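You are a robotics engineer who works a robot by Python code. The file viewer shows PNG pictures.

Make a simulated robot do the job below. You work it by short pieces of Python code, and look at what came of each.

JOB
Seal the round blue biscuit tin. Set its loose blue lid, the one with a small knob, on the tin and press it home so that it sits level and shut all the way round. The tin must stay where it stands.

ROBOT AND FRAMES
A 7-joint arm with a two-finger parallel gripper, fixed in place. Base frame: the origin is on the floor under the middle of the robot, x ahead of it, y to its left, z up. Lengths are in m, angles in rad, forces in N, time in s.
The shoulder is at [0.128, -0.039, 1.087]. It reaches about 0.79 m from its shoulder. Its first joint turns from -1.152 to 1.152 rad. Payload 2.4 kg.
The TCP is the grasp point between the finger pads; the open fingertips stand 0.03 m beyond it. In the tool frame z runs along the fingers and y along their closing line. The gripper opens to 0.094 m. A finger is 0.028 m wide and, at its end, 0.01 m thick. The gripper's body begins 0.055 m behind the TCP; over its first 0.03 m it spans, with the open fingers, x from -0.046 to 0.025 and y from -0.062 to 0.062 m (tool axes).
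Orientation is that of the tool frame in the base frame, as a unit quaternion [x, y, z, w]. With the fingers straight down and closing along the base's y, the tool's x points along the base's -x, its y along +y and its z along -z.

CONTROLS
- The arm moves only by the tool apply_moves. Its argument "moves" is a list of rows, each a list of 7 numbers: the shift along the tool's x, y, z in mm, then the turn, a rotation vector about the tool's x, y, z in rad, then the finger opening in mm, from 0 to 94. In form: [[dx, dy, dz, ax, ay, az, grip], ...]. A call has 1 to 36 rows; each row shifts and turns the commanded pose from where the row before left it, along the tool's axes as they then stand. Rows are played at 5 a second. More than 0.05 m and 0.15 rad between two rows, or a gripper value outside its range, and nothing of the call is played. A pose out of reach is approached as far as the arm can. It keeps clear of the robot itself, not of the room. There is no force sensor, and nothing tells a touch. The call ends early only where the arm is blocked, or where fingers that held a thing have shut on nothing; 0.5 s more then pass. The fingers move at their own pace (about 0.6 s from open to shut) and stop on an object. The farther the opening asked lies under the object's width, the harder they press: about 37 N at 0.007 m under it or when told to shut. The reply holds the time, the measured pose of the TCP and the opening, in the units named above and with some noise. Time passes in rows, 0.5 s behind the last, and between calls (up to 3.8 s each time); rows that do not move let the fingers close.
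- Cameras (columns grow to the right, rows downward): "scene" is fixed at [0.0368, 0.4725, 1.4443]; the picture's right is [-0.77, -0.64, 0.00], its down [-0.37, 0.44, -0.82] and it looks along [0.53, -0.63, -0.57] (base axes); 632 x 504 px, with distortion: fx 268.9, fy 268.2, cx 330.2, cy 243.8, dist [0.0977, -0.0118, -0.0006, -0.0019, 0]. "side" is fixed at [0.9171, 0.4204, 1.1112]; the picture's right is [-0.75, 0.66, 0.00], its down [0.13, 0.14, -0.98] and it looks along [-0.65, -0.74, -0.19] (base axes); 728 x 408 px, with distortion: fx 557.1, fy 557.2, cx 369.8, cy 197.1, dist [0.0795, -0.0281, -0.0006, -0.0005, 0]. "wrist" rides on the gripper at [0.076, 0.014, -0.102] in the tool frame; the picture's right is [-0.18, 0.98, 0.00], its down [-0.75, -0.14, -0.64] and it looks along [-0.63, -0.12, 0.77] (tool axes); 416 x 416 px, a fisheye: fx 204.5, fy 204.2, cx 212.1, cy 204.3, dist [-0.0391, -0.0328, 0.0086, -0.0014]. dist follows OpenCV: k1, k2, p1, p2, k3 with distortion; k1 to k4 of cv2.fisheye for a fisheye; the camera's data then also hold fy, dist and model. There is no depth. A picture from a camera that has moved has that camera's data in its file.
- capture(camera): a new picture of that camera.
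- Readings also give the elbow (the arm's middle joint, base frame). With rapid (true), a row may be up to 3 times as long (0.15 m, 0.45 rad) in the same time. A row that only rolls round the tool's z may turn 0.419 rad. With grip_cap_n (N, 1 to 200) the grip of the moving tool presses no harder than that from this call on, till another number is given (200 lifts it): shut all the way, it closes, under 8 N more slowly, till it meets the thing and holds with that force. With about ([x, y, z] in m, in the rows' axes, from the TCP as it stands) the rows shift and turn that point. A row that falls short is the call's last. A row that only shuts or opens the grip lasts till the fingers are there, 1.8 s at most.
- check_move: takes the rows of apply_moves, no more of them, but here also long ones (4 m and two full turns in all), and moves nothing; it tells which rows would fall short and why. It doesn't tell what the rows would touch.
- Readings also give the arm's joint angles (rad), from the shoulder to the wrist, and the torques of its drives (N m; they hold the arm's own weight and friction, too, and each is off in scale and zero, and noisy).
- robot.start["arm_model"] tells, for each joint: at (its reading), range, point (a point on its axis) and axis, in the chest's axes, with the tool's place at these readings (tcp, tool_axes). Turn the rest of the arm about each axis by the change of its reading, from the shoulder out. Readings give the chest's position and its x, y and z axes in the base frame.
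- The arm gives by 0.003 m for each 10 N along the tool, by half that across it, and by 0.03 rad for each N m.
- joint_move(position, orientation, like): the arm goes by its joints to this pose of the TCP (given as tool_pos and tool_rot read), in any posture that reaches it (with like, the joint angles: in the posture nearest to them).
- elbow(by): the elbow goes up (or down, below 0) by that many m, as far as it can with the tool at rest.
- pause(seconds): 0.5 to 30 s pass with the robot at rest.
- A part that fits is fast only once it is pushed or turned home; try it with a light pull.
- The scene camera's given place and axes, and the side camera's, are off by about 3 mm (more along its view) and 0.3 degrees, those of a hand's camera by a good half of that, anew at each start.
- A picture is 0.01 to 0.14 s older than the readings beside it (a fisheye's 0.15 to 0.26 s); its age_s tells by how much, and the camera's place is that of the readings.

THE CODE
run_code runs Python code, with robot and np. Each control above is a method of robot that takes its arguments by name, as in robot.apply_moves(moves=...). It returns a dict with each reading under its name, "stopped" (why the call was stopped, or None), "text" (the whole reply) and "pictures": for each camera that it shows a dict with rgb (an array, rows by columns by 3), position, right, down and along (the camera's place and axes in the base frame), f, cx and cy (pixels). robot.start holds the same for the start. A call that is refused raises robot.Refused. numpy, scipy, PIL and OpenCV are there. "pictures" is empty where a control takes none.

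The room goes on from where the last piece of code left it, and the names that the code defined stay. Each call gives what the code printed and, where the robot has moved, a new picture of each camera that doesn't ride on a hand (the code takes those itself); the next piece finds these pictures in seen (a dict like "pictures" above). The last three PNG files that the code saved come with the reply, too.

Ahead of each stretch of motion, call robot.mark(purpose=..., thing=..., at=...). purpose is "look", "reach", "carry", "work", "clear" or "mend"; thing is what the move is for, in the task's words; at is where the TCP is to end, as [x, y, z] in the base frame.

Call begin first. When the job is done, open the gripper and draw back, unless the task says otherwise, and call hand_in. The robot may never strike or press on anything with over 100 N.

Request:
begin()

```text
The code runs in /workdir/runs/start0.
clock: 0.0
tool_pos: [0.3982, 0.1024, 1.0347]
tool_rot: [0.0, 1.0, 0.0, 0.0]
opening: 0.0941
joint angles: [0.297, -0.78, 0.229, 2.098, 0.0, 0.817, 0.483]
joint torques: [-0.19, 0.0, -3.74, -2.59, 0.0, 0.05, -0.01]
elbow: [0.209, 0.0027, 1.3945]
chest position: [0.0008, -0.0007, 1.1197]
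chest axes: [[1.0, 0.0, 0.0], [0.0, 1.0, 0.0], [0.0, 0.0, 1.0]]
at 0 s; pictures: scene, side
```

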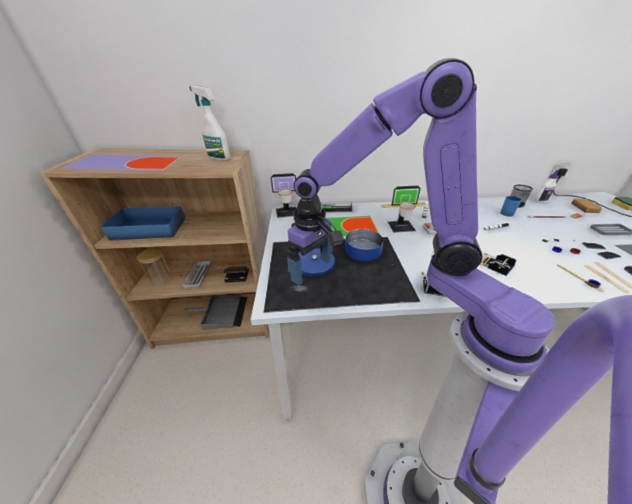

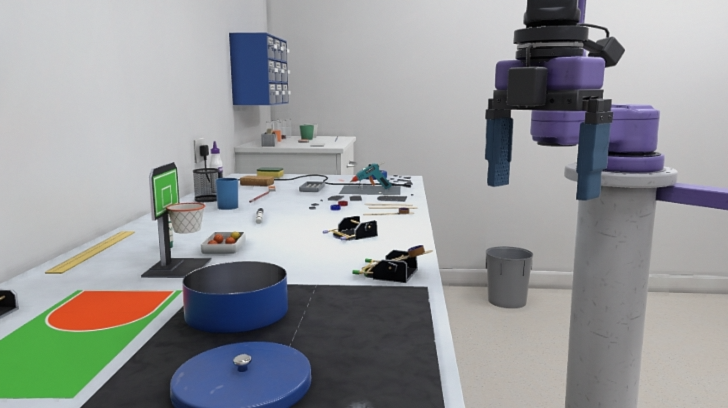

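```python
import numpy as np, cv2
from PIL import Image
print(robot.start.keys())
print(robot.start['arm_model'])
P={}
for c in ['scene','side','wrist']:
    r=robot.capture(camera=c)
    p=r['pictures'][c]; P[c]=p
    print(c,{k:v for k,v in p.items() if k!='rgb'})
def crop(p,box,s,name):
    im=Image.fromarray(p['rgb']).crop(box)
    im=im.resize((im.width*s,im.height*s),Image.BICUBIC); im.save(name)
crop(P['scene'],(260,190,420,320),7,'a.png')
crop(P['side'],(150,245,340,408),6,'b.png')
crop(P['wrist'],(0,0,416,416),2,'c.png')
```

```text
dict_keys(['stopped', 'text', 'clock', 'tool_pos', 'tool_rot', 'opening', 'joint angles', 'joint torques', 'elbow', 'chest position', 'chest axes', 'pictures', 'arm_model'])
{'at': [0.29618, -0.78016, 0.22794, 2.09754, 0.0, 0.81612, 0.48381], 'range': [[-1.11701, 1.11701], [-2.25147, 2.25147], [-1.46608, 2.05949], [0.03491, 2.56563], [-2.86234, 2.86234], [-2.00713, 2.00713], [-3.00197, 3.00197]], 'point': [[0.0, 0.0, -0.113], [0.1282, -0.0391, -0.033], [0.1282, -0.0391, 0.0], [0.2093, 0.0035, 0.2777], [0.2808, 0.0411, 0.2381], [0.3987, 0.103, 0.1128], [0.3987, 0.103, 0.0498]], 'axis': [[0.0, 0.0, -1.0], [0.0, 0.0, -1.0], [-0.4652, 0.8852, 0.0], [-0.4652, 0.8852, 0.0], [0.6448, 0.3389, -0.6851], [-0.4652, 0.8852, 0.0], [0.0, 0.0, -1.0]], 'slides': [False, False, False, False, False, False, False], 'tcp': [0.3987, 0.103, -0.0852], 'tool_axes': [[-1.0, 0.0, 0.0], [0.0, 1.0, 0.0], [0.0, 0.0, -1.0]]}
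scene {'position': array([0.0368, 0.4725, 1.4443]), 'right': array([-0.7653, -0.6436,  0.    ]), 'down': array([-0.3664,  0.4357, -0.8221]), 'along': array([ 0.5291, -0.6292, -0.5693]), 'f': 268.9, 'cx': 330.2, 'cy': 243.8, 'fy': 268.2, 'dist': array([ 0.0977, -0.0118, -0.0006, -0.0019,  0.    ]), 'model': 'radial', 'age_s': 0.085}
side {'position': array([0.9171, 0.4204, 1.1112]), 'right': array([-0.7497,  0.6618,  0.    ]), 'down': array([ 0.1258,  0.1425, -0.9818]), 'along': array([-0.6497, -0.736 , -0.1901]), 'f': 557.1, 'cx': 369.8, 'cy': 197.1, 'fy': 557.2, 'dist': array([ 0.0795, -0.0281, -0.0006, -0.0005,  0.    ]), 'model': 'radial', 'age_s': 0.085}
wrist {'position': array([0.3231, 0.1178, 1.1367]), 'right': array([ 0.1846,  0.9828, -0.001 ]), 'down': array([ 0.7534, -0.1409,  0.6423]), 'along': array([ 0.631 , -0.1194, -0.7665]), 'f': 204.5, 'cx': 212.1, 'cy': 204.3, 'fy': 204.2, 'dist': array([-0.0391, -0.0328,  0.0086, -0.0014]), 'model': 'fisheye', 'age_s': 0.244}
at 0 s; pictures: a.png, b.png, c.png
```

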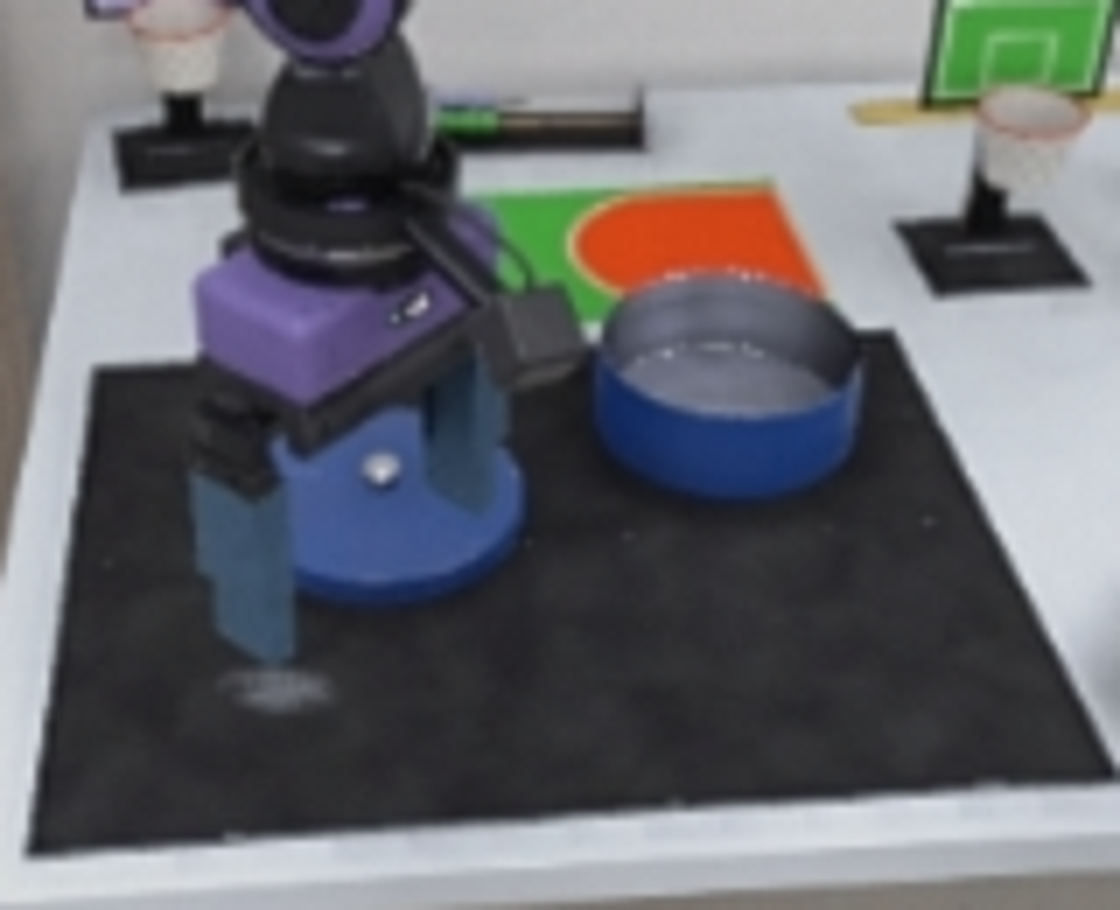

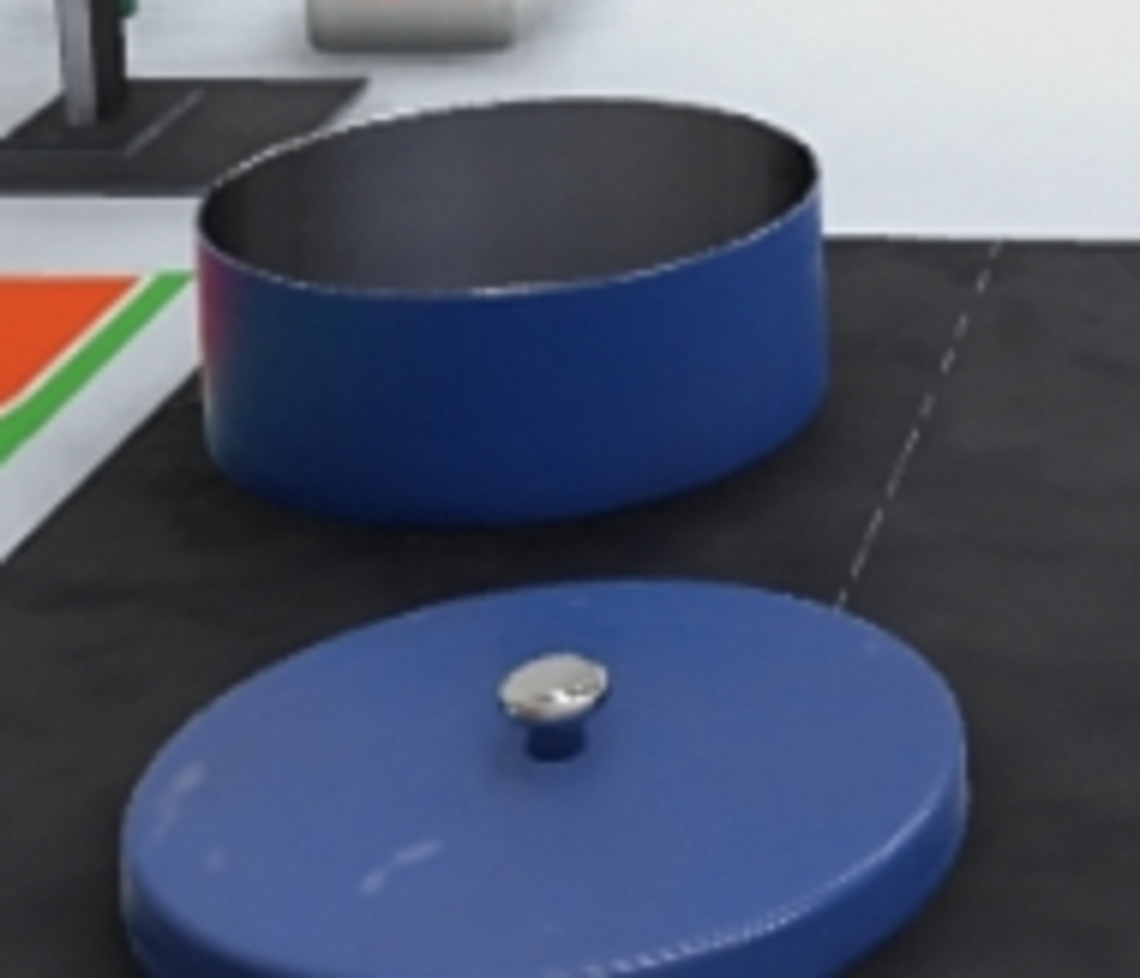

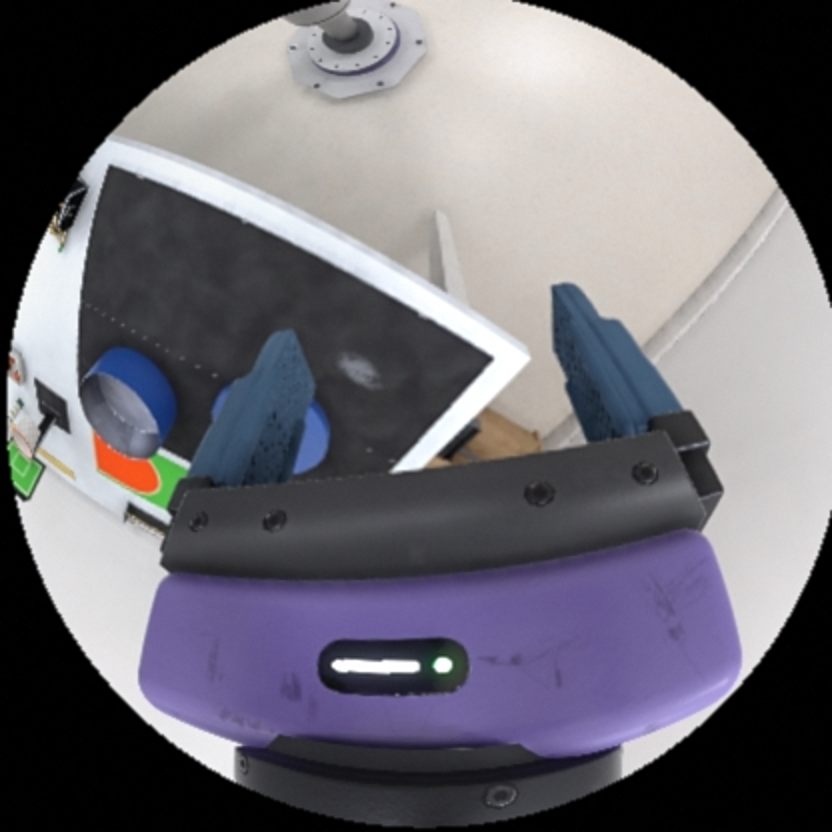

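```python
from scipy.optimize import least_squares
from scipy.spatial.transform import Rotation as Rot
def Kof(p): return np.array([[p['f'],0,p['cx']],[0,p['fy'],p['cy']],[0,0,1.]])
def Rof(p): return np.array([p['right'],p['down'],p['along']])
def proj(p,X):
    X=np.atleast_2d(np.asarray(X,float)); Xc=(X-p['position'])@Rof(p).T
    if p['model']=='fisheye':
        r=np.hypot(Xc[:,0],Xc[:,1]); th=np.arctan2(r,Xc[:,2]); k=p['dist']
        td=th*(1+k[0]*th**2+k[1]*th**4+k[2]*th**6+k[3]*th**8)
        return np.stack([p['f']*td*Xc[:,0]/r+p['cx'],p['fy']*td*Xc[:,1]/r+p['cy']],1)
    return cv2.projectPoints(Xc,np.zeros(3),np.zeros(3),Kof(p),np.array(p['dist']))[0][:,0]
def ray(p,uv):
    uv=np.array(uv,float).reshape(-1,1,2)
    if p['model']=='fisheye': n=cv2.fisheye.undistortPoints(uv,Kof(p),np.array(p['dist']))[:,0]
    else: n=cv2.undistortPoints(uv,Kof(p),np.array(p['dist']))[:,0]
    d=np.c_[n,np.ones(len(n))]@Rof(p)
    return d/np.linalg.norm(d,axis=1)[:,None]
def tri(obs):
    A=np.zeros((3,3));b=np.zeros(3)
    for p,uv in obs:
        d=ray(p,uv)[0];M=np.eye(3)-np.outer(d,d);A+=M;b+=M@p['position']
    X=np.linalg.solve(A,b)
    return X,[ (proj(p,X)[0]-uv).round(2) for p,uv in obs]
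def avg(c,n=8):
    ps=[robot.capture(camera=c)['pictures'][c] for _ in range(n)]
    p=dict(ps[-1]); p['rgb']=np.mean([q['rgb'] for q in ps],0).round().astype(np.uint8)
    for k in ['position','right','down','along']: p[k]=np.mean([q[k] for q in ps],0)
    return p
sc=lambda x,y:(260+(x+.5)/7-.5,190+(y+.5)/7-.5)
sd=lambda x,y:(150+(x+.5)/6-.5,245+(y+.5)/6-.5)
wr=lambda x,y:((x+.5)/2-.5,(y+.5)/2-.5)
print('knob',tri([(P['scene'],sc(380,467)),(P['side'],sd(553,688))]))
print('mat corner',tri([(P['scene'],sc(1117,776)),(P['side'],(428,287)),(P['wrist'],wr(109,165))]))
print('mat corner2',tri([(P['scene'],sc(28,854)),(P['wrist'],wr(495,357))]))
def circ(c,r,n=360):
    t=np.linspace(0,2*np.pi,n,endpoint=False); return np.c_[c[0]+r*np.cos(t),c[1]+r*np.sin(t),np.full(n,c[2])]
def cdist(p,c,r,pts):
    q=proj(p,circ(c,r,720)); out=[]
    for u in pts:
        i=np.argmin(((q-u)**2).sum(1)); t=q[(i+1)%720]-q[i-1]; t/=np.linalg.norm(t)
        out.append((u[0]-q[i,0])*t[1]-(u[1]-q[i,1])*t[0])
    return np.array(out)
rim_sd=[sd(*a) for a in [(198,225),(230,177),(300,142),(400,114),(500,101),(600,98),(700,107),(780,130),(820,178),(790,215),(700,258),(600,283),(490,293),(400,293),(300,284),(230,261)]]
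rim_sc=[sc(*a) for a in [(598,350),(620,302),(670,276),(730,270),(790,285),(840,320),(861,362),(835,397),(790,413),(730,417),(670,407),(620,381)]]
bot_sd=[sd(*a) for a in [(215,462),(260,497),(350,520),(450,527),(560,521),(660,501),(750,465),(810,420)]]
bot_sc=[sc(*a) for a in [(612,446),(660,484),(730,500),(790,492),(840,462)]]
def f(x):
    return np.r_[cdist(P['side'],x[:3],x[3],rim_sd),cdist(P['scene'],x[:3],x[3],rim_sc),cdist(P['side'],[x[0],x[1],x[4]],x[3],bot_sd),cdist(P['scene'],[x[0],x[1],x[4]],x[3],bot_sc)]
X0=tri([(P['scene'],sc(730,345)),(P['side'],sd(510,195))])[0];print(X0)
s=least_squares(f,[*X0,.07,X0[2]-.05]);print('tin',s.x,s.fun.round(1)); tin=s.x
lid_sd=[sd(*a) for a in [(122,850),(160,755),(250,676),(400,612),(520,586),(640,578),(760,589),(880,625),(950,690),(962,760),(900,845),(800,908),(680,950),(560,975)]]
lid_sc=[sc(*a) for a in [(310,574),(370,586),(440,578),(500,545),(524,495),(400,405)]]
def f2(x): return np.r_[cdist(P['side'],x[:3],x[3],lid_sd),cdist(P['scene'],x[:3],x[3],lid_sc)]
s=least_squares(f2,[.6,0,.83,.075]);print('lid',s.x,s.fun.round(1)); lid=s.x
```

```text
knob (array([ 0.62794261, -0.13084517,  0.80201648]), [array([ 0.04, -0.17]), array([0.32, 0.55])])
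mat corner (array([ 0.21832556, -0.21378221,  0.76962437]), [array([ 1.43, -0.3 ]), array([ 0.82, -0.89]), array([1.65, 0.84])])
mat corner2 (array([0.58274959, 0.15096654, 0.75759193]), [array([1.49, 1.28]), array([0.97, 2.62])])
[ 0.52931629 -0.33060198  0.82618198]
tin [ 0.52874471 -0.32880929  0.82985739  0.0763313   0.77261314] [-0.1  0.  -0.1 -0.2 -0.   0.1  0.3  0.4  0.3  0.4  0.2 -0.1  0.3  0.5
  0.2  0.1 -0.7  0.3 -0.1 -0.3  0.3  1.  -0.2 -0.7 -0.5 -0.5 -0.7 -0.8
 -0.3  0.   0.4  0.3 -0.1 -0.2  0.1  0.3  0.2 -0.5 -0.8 -0.7 -0.5]
lid [ 0.62516766 -0.13616085  0.78519856  0.07868206] [-0.7  0.7 -0.  -0.2 -0.2  0.   0.4  0.1  0.3 -0.5  0.1  0.3  0.7  0.7
 -1.3 -1.2 -1.  -0.3  0.8 -0.2]
at 0 s; pictures: none, as the robot has not moved
```

```python
A0={c:avg(c,8) for c in ['scene','side','wrist']}
crop(A0['side'],(222,343,264,383),20,'a.png')
crop(A0['side'],(470,60,630,215),6,'b.png')
crop(A0['wrist'],(20,140,190,260),6,'c.png')
r=robot.capture(camera='side');print(r['text'])
for s in (1,-1):
    for X in [[0.3987,0.103+s*0.047,1.0347-0.03],[0.3987,0.103+s*0.057,1.0347-0.03]]:
        print(X,proj(A0['side'],X),proj(A0['wrist'],X),proj(A0['scene'],X))
```

```text
taken
[0.3987, 0.15, 1.0047] [[582.02077986 197.87756004]] [[273.2734893  161.07417703]] [[301.14351275 280.64058529]]
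[0.3987, 0.16, 1.0047] [[591.85516821 199.34835331]] [[285.68992815 159.63500556]] [[298.11911683 282.85882434]]
[0.3987, 0.055999999999999994, 1.0047] [[501.74005291 185.82379403]] [[153.28747419 180.23138378]] [[326.79476765 261.84141066]]
[0.3987, 0.04599999999999999, 1.0047] [[494.29947169 184.7018539 ]] [[142.32869907 182.45346507]] [[329.26376637 260.03336511]]
at 0 s; pictures: a.png, b.png, c.png
```

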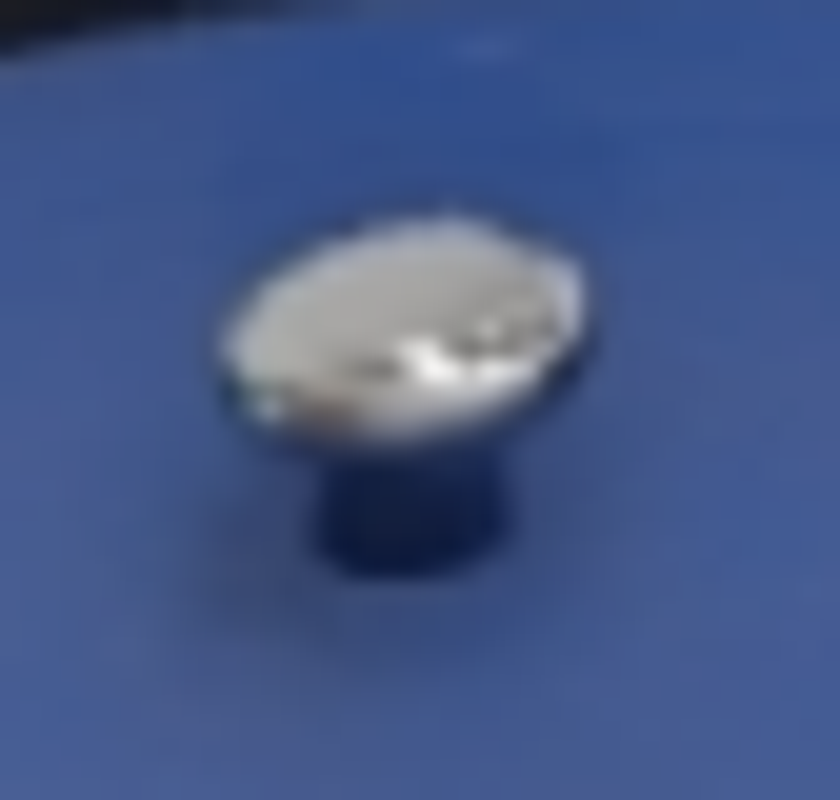

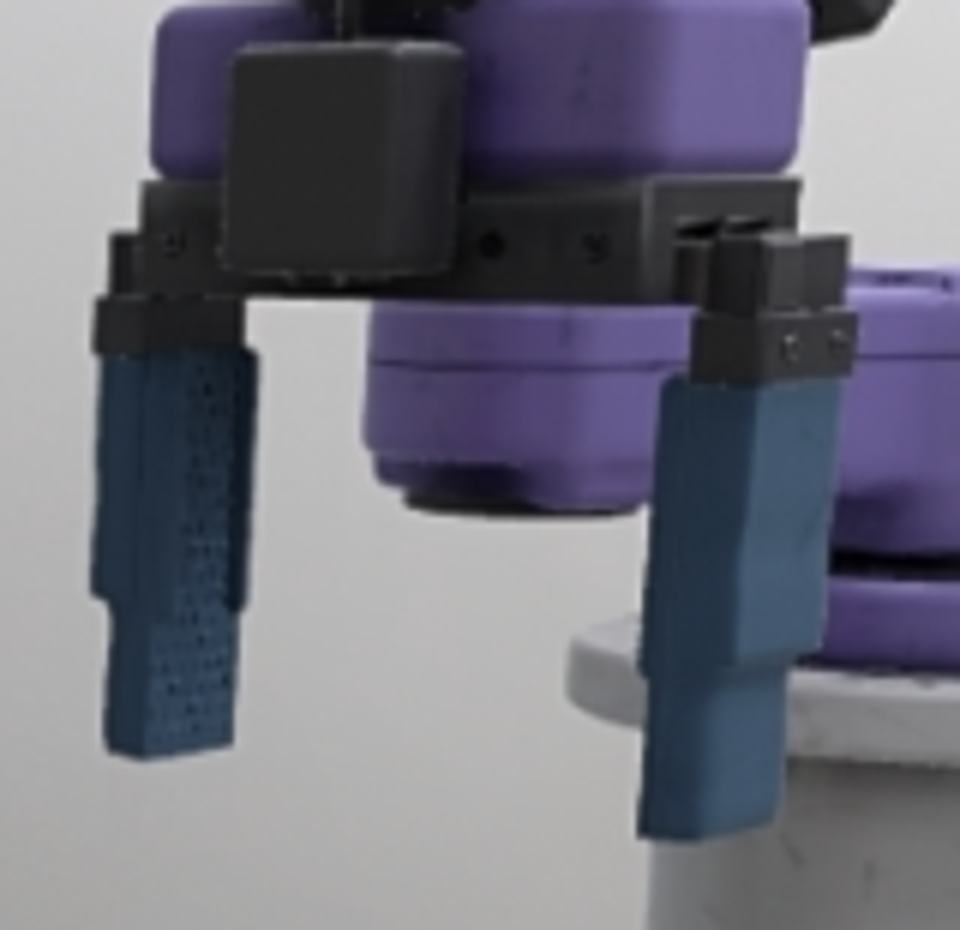

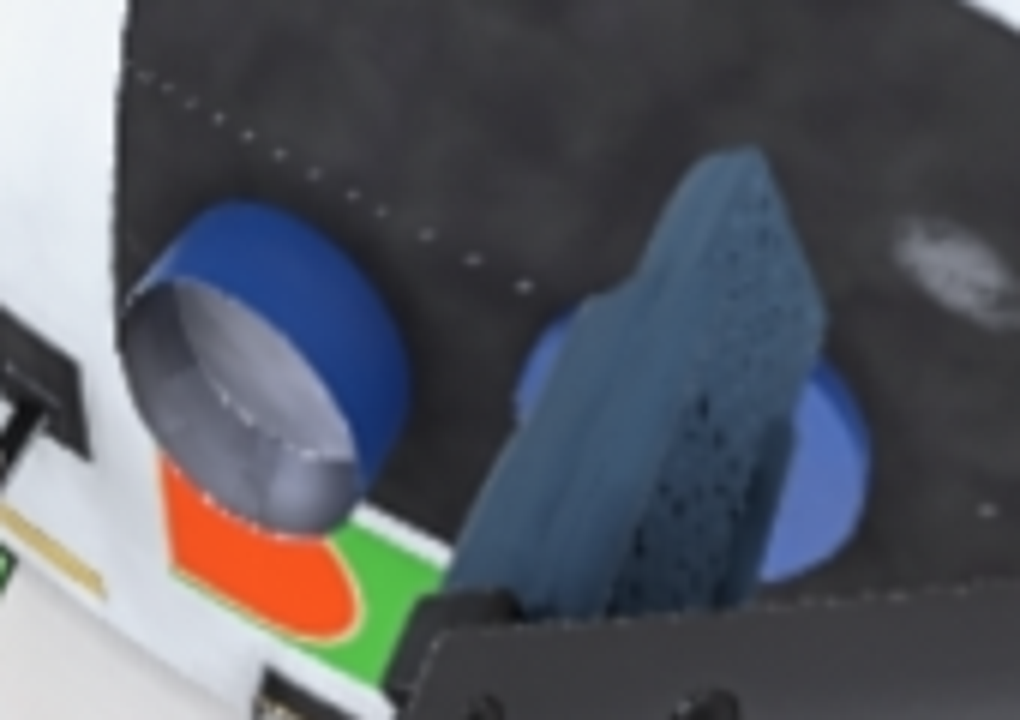

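```python
print(r.keys())
R0=Rot.from_quat([0,1,0,0])
cmd={'p':np.array([0.3987,0.103,1.0347]),'R':R0,'g':94.}
def yawR(deg): return Rot.from_euler('z',deg,degrees=True)*R0
def rows_from(poses):
    p,R=cmd['p'],cmd['R'];rows=[]
    for q,Q,g in poses:
        rows.append([*(R.inv().apply(q-p)*1000),*(R.inv()*Q).as_rotvec(),g]);p,R=q,Q
    return [[float(v) for v in a] for a in rows]
def path(q,Q=None,g=None,n=10,ctrl=()):
    Q=cmd['R'] if Q is None else Q; g=cmd['g'] if g is None else g
    pts=[cmd['p'],*[np.array(c,float) for c in ctrl],np.array(q,float)]
    rv=(cmd['R'].inv()*Q).as_rotvec(); out=[]
    for i in range(1,n+1):
        t=i/n; s=t*t*(3-2*t); b=pts
        while len(b)>1: b=[(1-s)*b[j]+s*b[j+1] for j in range(len(b)-1)]
        out.append((b[0],cmd['R']*Rot.from_rotvec(rv*s),cmd['g']+(g-cmd['g'])*s))
    return out
LOG=[]
def play(poses,**k):
    r=robot.apply_moves(moves=rows_from(poses),**k)
    cmd['p'],cmd['R'],cmd['g']=poses[-1]
    LOG.append((dict(cmd),r))
    print(r['text']);print('stopped',r['stopped'],'err mm',((np.array(r['tool_pos'])-cmd['p'])*1000).round(1),'rot',(Rot.from_quat(r['tool_rot'])*cmd['R'].inv()).as_rotvec().round(4))
    return r
tgt=[0.627,-0.133,0.872]
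ps=path(tgt,yawR(-50),50,n=14,ctrl=[[0.61,-0.115,0.99]])
print(robot.check_move(moves=rows_from(ps))['text'])
print(max(np.linalg.norm(a[:3]) for a in rows_from(ps)))
robot.mark(purpose='reach',thing='knob of the blue lid',at=tgt)
r=play(ps)
A1={c:avg(c,8) for c in ['scene','side','wrist']}
crop(A1['wrist'],(0,0,416,416),3,'a.png')
crop(A1['side'],(150,225,340,408),6,'b.png')
```

```text
dict_keys(['stopped', 'text', 'taken', 'pictures'])
every row is in reach
45.43587138278217
clock: 3.5
tool_pos: [0.6261, -0.134, 0.8711]
tool_rot: [0.423, 0.906, 0.0, -0.001]
opening: 0.0491
joint angles: [0.375, -0.208, 1.171, 1.044, 0.002, 0.929, 0.703]
joint torques: [-0.39, 0.33, -7.42, -2.85, -0.04, 0.09, -0.05]
elbow: [0.3993, -0.0963, 1.2099]
joints allow a turn about the tool's z of: [2.269, -3.84]
chest position: [0.0008, -0.0007, 1.1197]
chest axes: [[1.0, 0.0, 0.0], [0.0, 1.0, 0.0], [0.0, 0.0, 1.0]]
stopped None err mm [-0.9 -1.  -0.9] rot [ 0.0008  0.0018 -0.001 ]
at 3 s; pictures: scene, side, a.png, b.png
```

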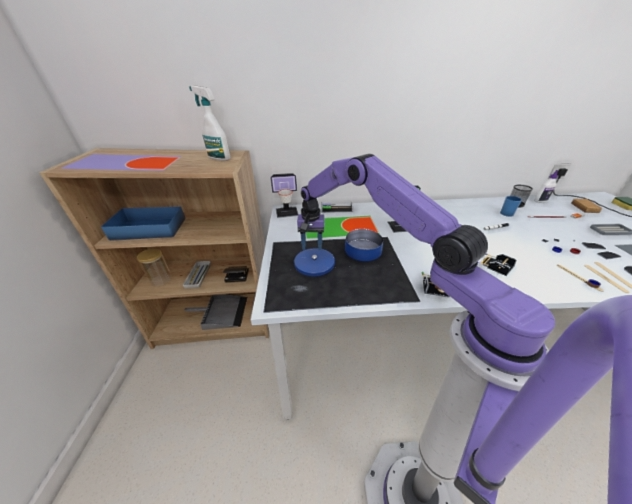

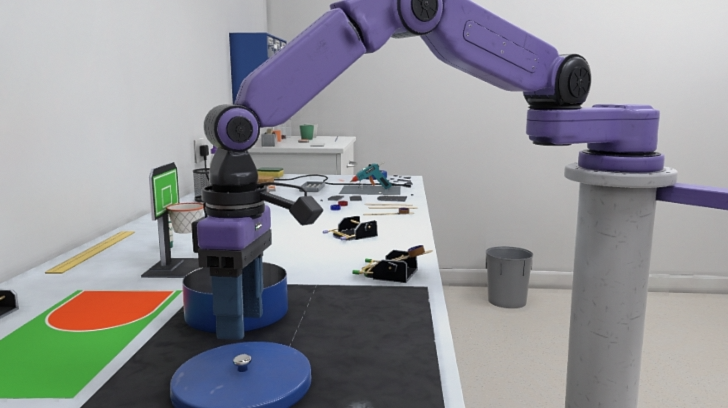

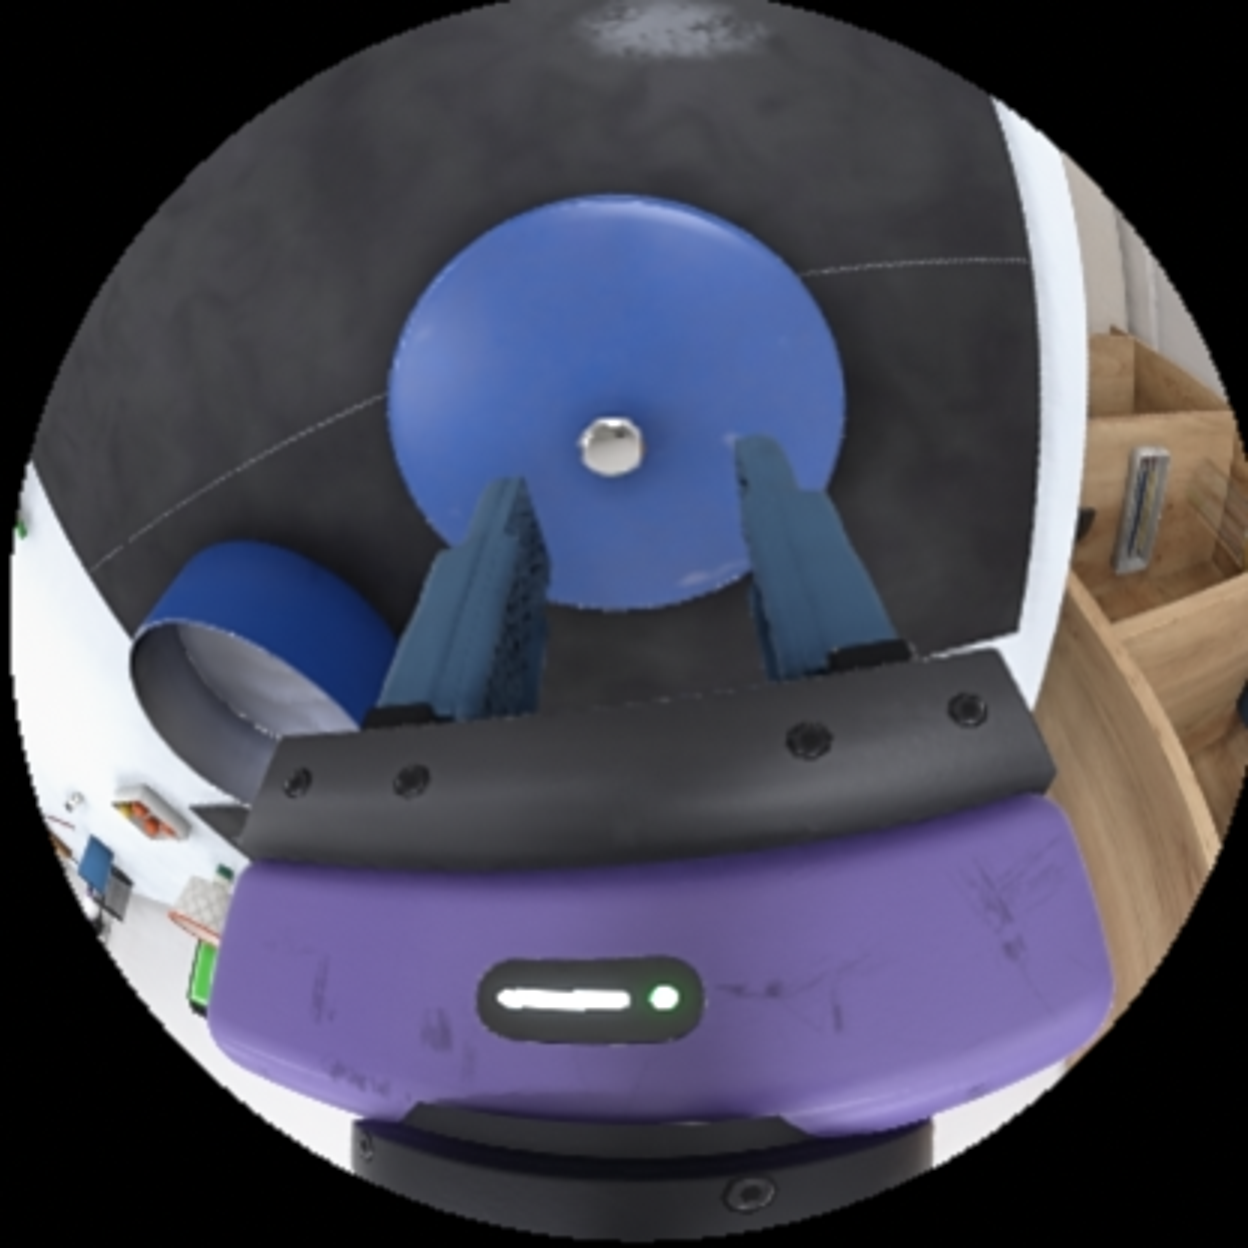

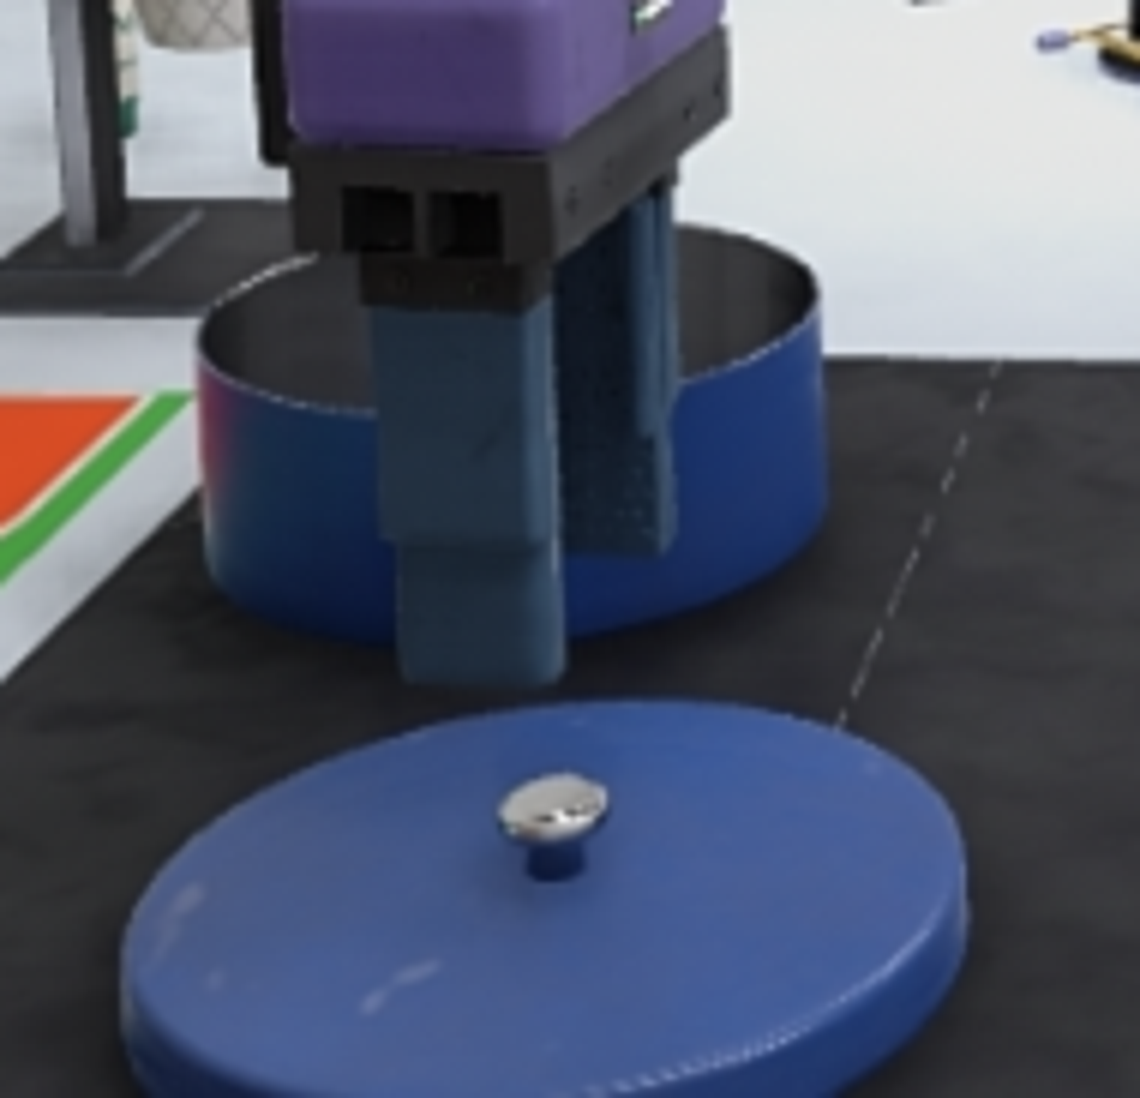

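```python
from PIL import ImageDraw
def overlay(p,box,s,name,curves=(),pts=(),gamma=1.0,uv=()):
    a=(255*(p['rgb']/255.)**gamma).astype(np.uint8)
    im=Image.fromarray(a).crop(box); im=im.resize((im.width*s,im.height*s),Image.BICUBIC); d=ImageDraw.Draw(im)
    T=lambda q:[((u-box[0]+.5)*s-.5,(v-box[1]+.5)*s-.5) for u,v in q]
    for c in curves: d.line(T(proj(p,np.r_[c,c[:1]])),fill=(255,255,0),width=1)
    for X in pts:
        for u,v in T(proj(p,X)): d.ellipse([u-2,v-2,u+2,v+2],fill=(255,0,0))
    for u,v in T(uv): d.ellipse([u-1.5,v-1.5,u+1.5,v+1.5],fill=(0,255,0))
    im.save(name)
def tips(p,R,g,w=0.014):
    return [p+R.apply([[w,s*g/2,.03],[-w,s*g/2,.03],[-w,s*(g/2+.01),.03],[w,s*(g/2+.01),.03]]) for s in (1,-1)]
p1=np.array(r['tool_pos']);R1=Rot.from_quat(r['tool_rot'])
T1=tips(p1,R1,0.0491)
kn=[0.6279,-0.1308,0.802]
cv_=T1+[circ(lid[:3],lid[3]),circ(tin[:3],tin[3])]
overlay(A1['wrist'],(120,55,295,215),7,'a.png',cv_,[kn],0.8)
overlay(A1['side'],(200,290,280,380),12,'b.png',T1,[kn],0.6)
overlay(A1['scene'],(285,220,390,285),11,'c.png',cv_,[kn],0.7)
print(tri([(A1['wrist'],(611/3-.33,446/3-.33)),(A1['side'],sd(553,690)),(A1['scene'],sc(380,467))]))
print(R1.inv().apply(A1['wrist']['position']-p1), R0.inv().apply(A0['wrist']['position']-np.array(robot.start['tool_pos'])))
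print([robot.capture(camera='wrist')['pictures']['wrist']['position'] for _ in range(4)])
```

```text
(array([ 0.62511407, -0.13393377,  0.80071573]), [array([ 5.58, -0.  ]), array([ 1.24, -0.47]), array([1.11, 0.01])])
[ 0.07686853  0.01612959 -0.10377454] [ 0.0751  0.0154 -0.102 ]
[array([ 0.5893, -0.0648,  0.975 ]), array([ 0.5893, -0.0648,  0.975 ]), array([ 0.5893, -0.0648,  0.975 ]), array([ 0.5893, -0.0648,  0.975 ])]
at 3 s; pictures: a.png, b.png, c.png
```

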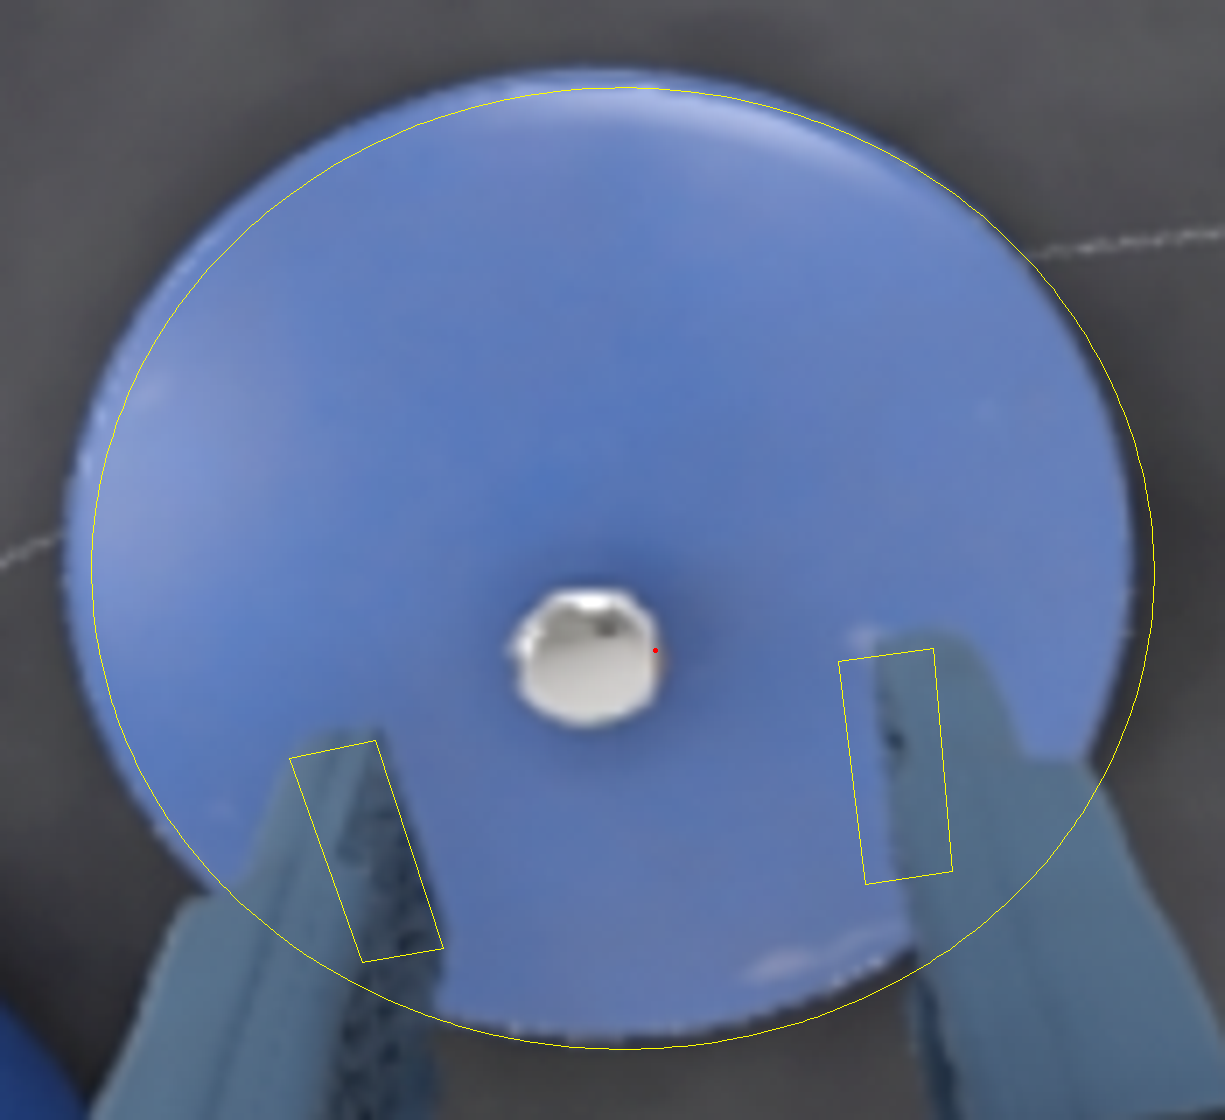

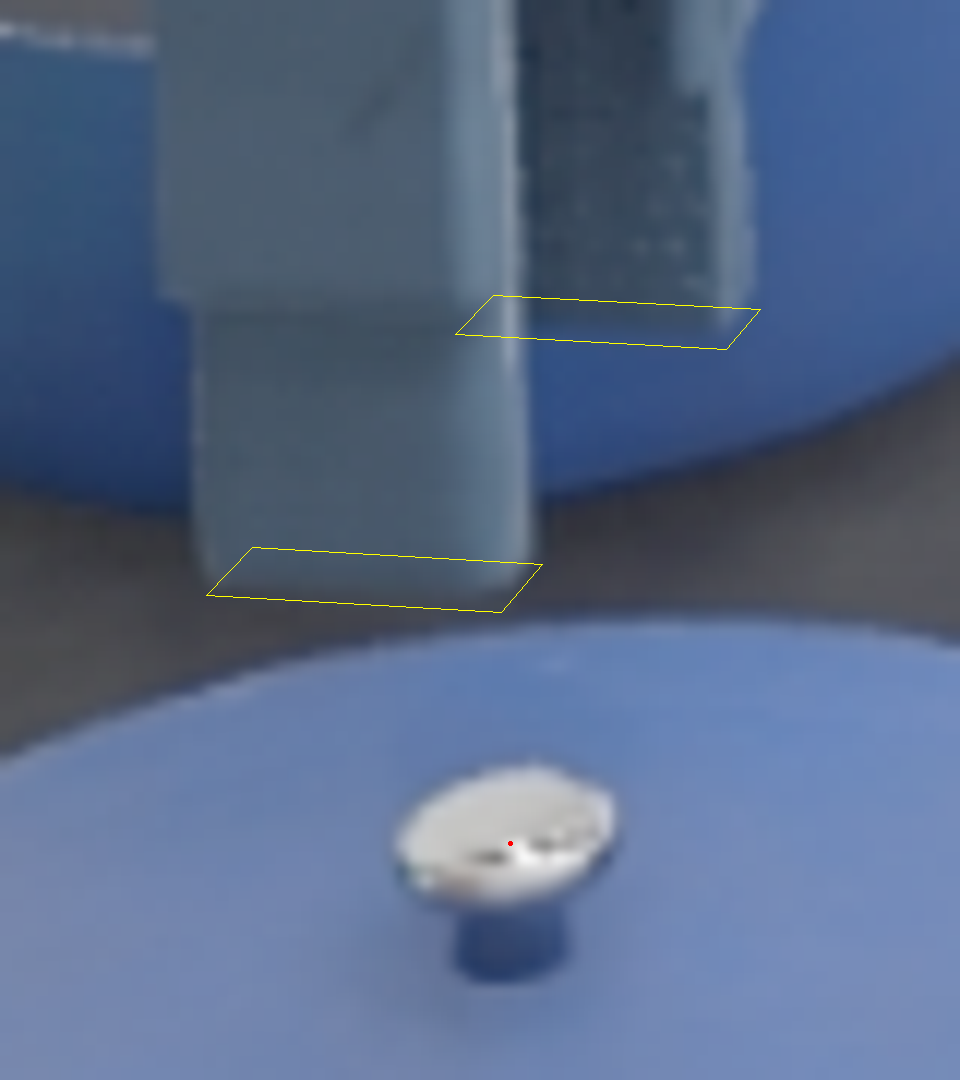

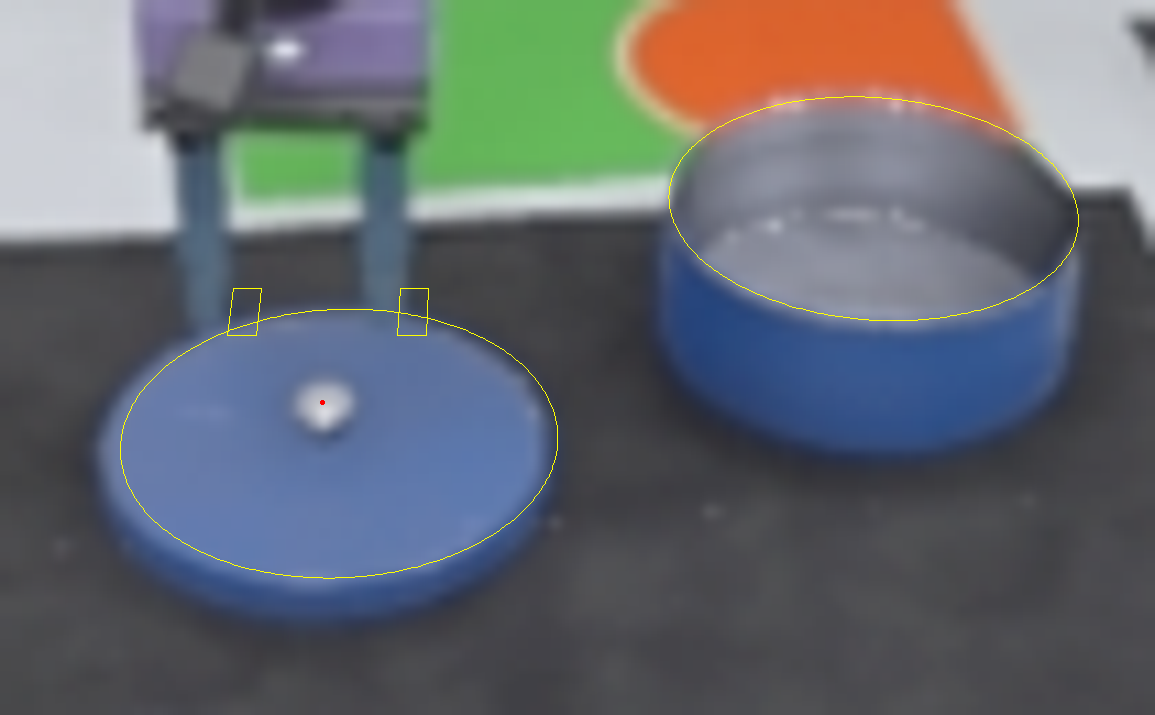

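```python
from scipy.ndimage import map_coordinates, gaussian_filter1d
def edges(p,C,mode='blue',w=4,keep=None,thr=3,sign=-1):
    a=p['rgb'].astype(float)
    im={'blue':a[...,2]-a[...,0],'B':a[...,2],'lum':a@[.299,.587,.114]}[mode]
    q=proj(p,C);c=q.mean(0);out=[];n=len(q)
    ts=np.arange(-w-1,w+1.01,.1)
    for i in range(n):
        if keep is not None and not keep(*q[i]): continue
        t=q[(i+1)%n]-q[i-1];nn=np.array([t[1],-t[0]]);nn/=np.linalg.norm(nn)
        if nn@(q[i]-c)<0: nn=-nn
        s=q[i]+ts[:,None]*nn
        if s[:,1].max()>a.shape[0]-1: continue
        v=map_coordinates(im,[s[:,1],s[:,0]],order=1)
        g=gaussian_filter1d(v,6,order=1)*10
        g=np.abs(g) if sign==0 else g*sign
        g[:10]=0;g[-10:]=0
        j=np.argmax(g)
        if g[j]>thr: out.append(s[j])
    return np.array(out)
E={}
E['lid_w1']=edges(A1['wrist'],circ([0.621,-0.137,0.785],.079,90),'B',4,lambda u,v:not((v>172 and u<190) or (v>158 and u>245)))
E['lid_sd']=edges(A0['side'],circ(lid[:3],lid[3],90),'B',3,lambda u,v:v<381-(u-170)*.11)
E['lid_sc']=edges(A1['scene'],circ([0.628,-0.131,0.784],.079,50),'B',2,lambda u,v:v<258 and not(300<u<308 or 316<u<325))
E['lidb_sc']=edges(A1['scene'],circ([0.628,-0.131,0.771],.079,50),'B',2,lambda u,v:v>266)
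E['lidb_sd']=edges(A0['side'],circ([lid[0],lid[1],0.772],lid[3],120),'blue',3,lambda u,v:v>384 and u>280)
E['tinb_sd']=edges(A0['side'],circ([tin[0],tin[1],tin[4]],tin[3],70),'blue',3,lambda u,v:v>322-(u-184)*.085)
E['tinb_sc']=edges(A1['scene'],circ([tin[0],tin[1],tin[4]],tin[3],50),'B',2,lambda u,v:v>252)
E['tinb_w1']=edges(A1['wrist'],circ([tin[0]-.004,tin[1]-.004,tin[4]],tin[3],90),'B',5,lambda u,v:v<207 and 66<u<130 and v<185+(u-66)*.5)
E['tinb_w0']=edges(A0['wrist'],circ([tin[0]-.004,tin[1]-.004,tin[4]],tin[3],60),'B',3,lambda u,v:v<174+(u-55)*1.05)
ct=[circ(tin[:3],tin[3])]
overlay(A1['wrist'],(30,55,295,280),5,'a.png',ct,uv=np.r_[E['lid_w1'],E['tinb_w1']])
overlay(A0['side'],(150,245,340,408),6,'b.png',uv=np.r_[E['lid_sd'],E['lidb_sd'],E['tinb_sd'],rim_sd],gamma=.7)
overlay(A0['wrist'],(30,70,310,250),5,'c.png',ct+tips(np.array(robot.start['tool_pos']),R0,.0941),uv=E['tinb_w0'])
```

```text
at 3 s; pictures: a.png, b.png, c.png
```

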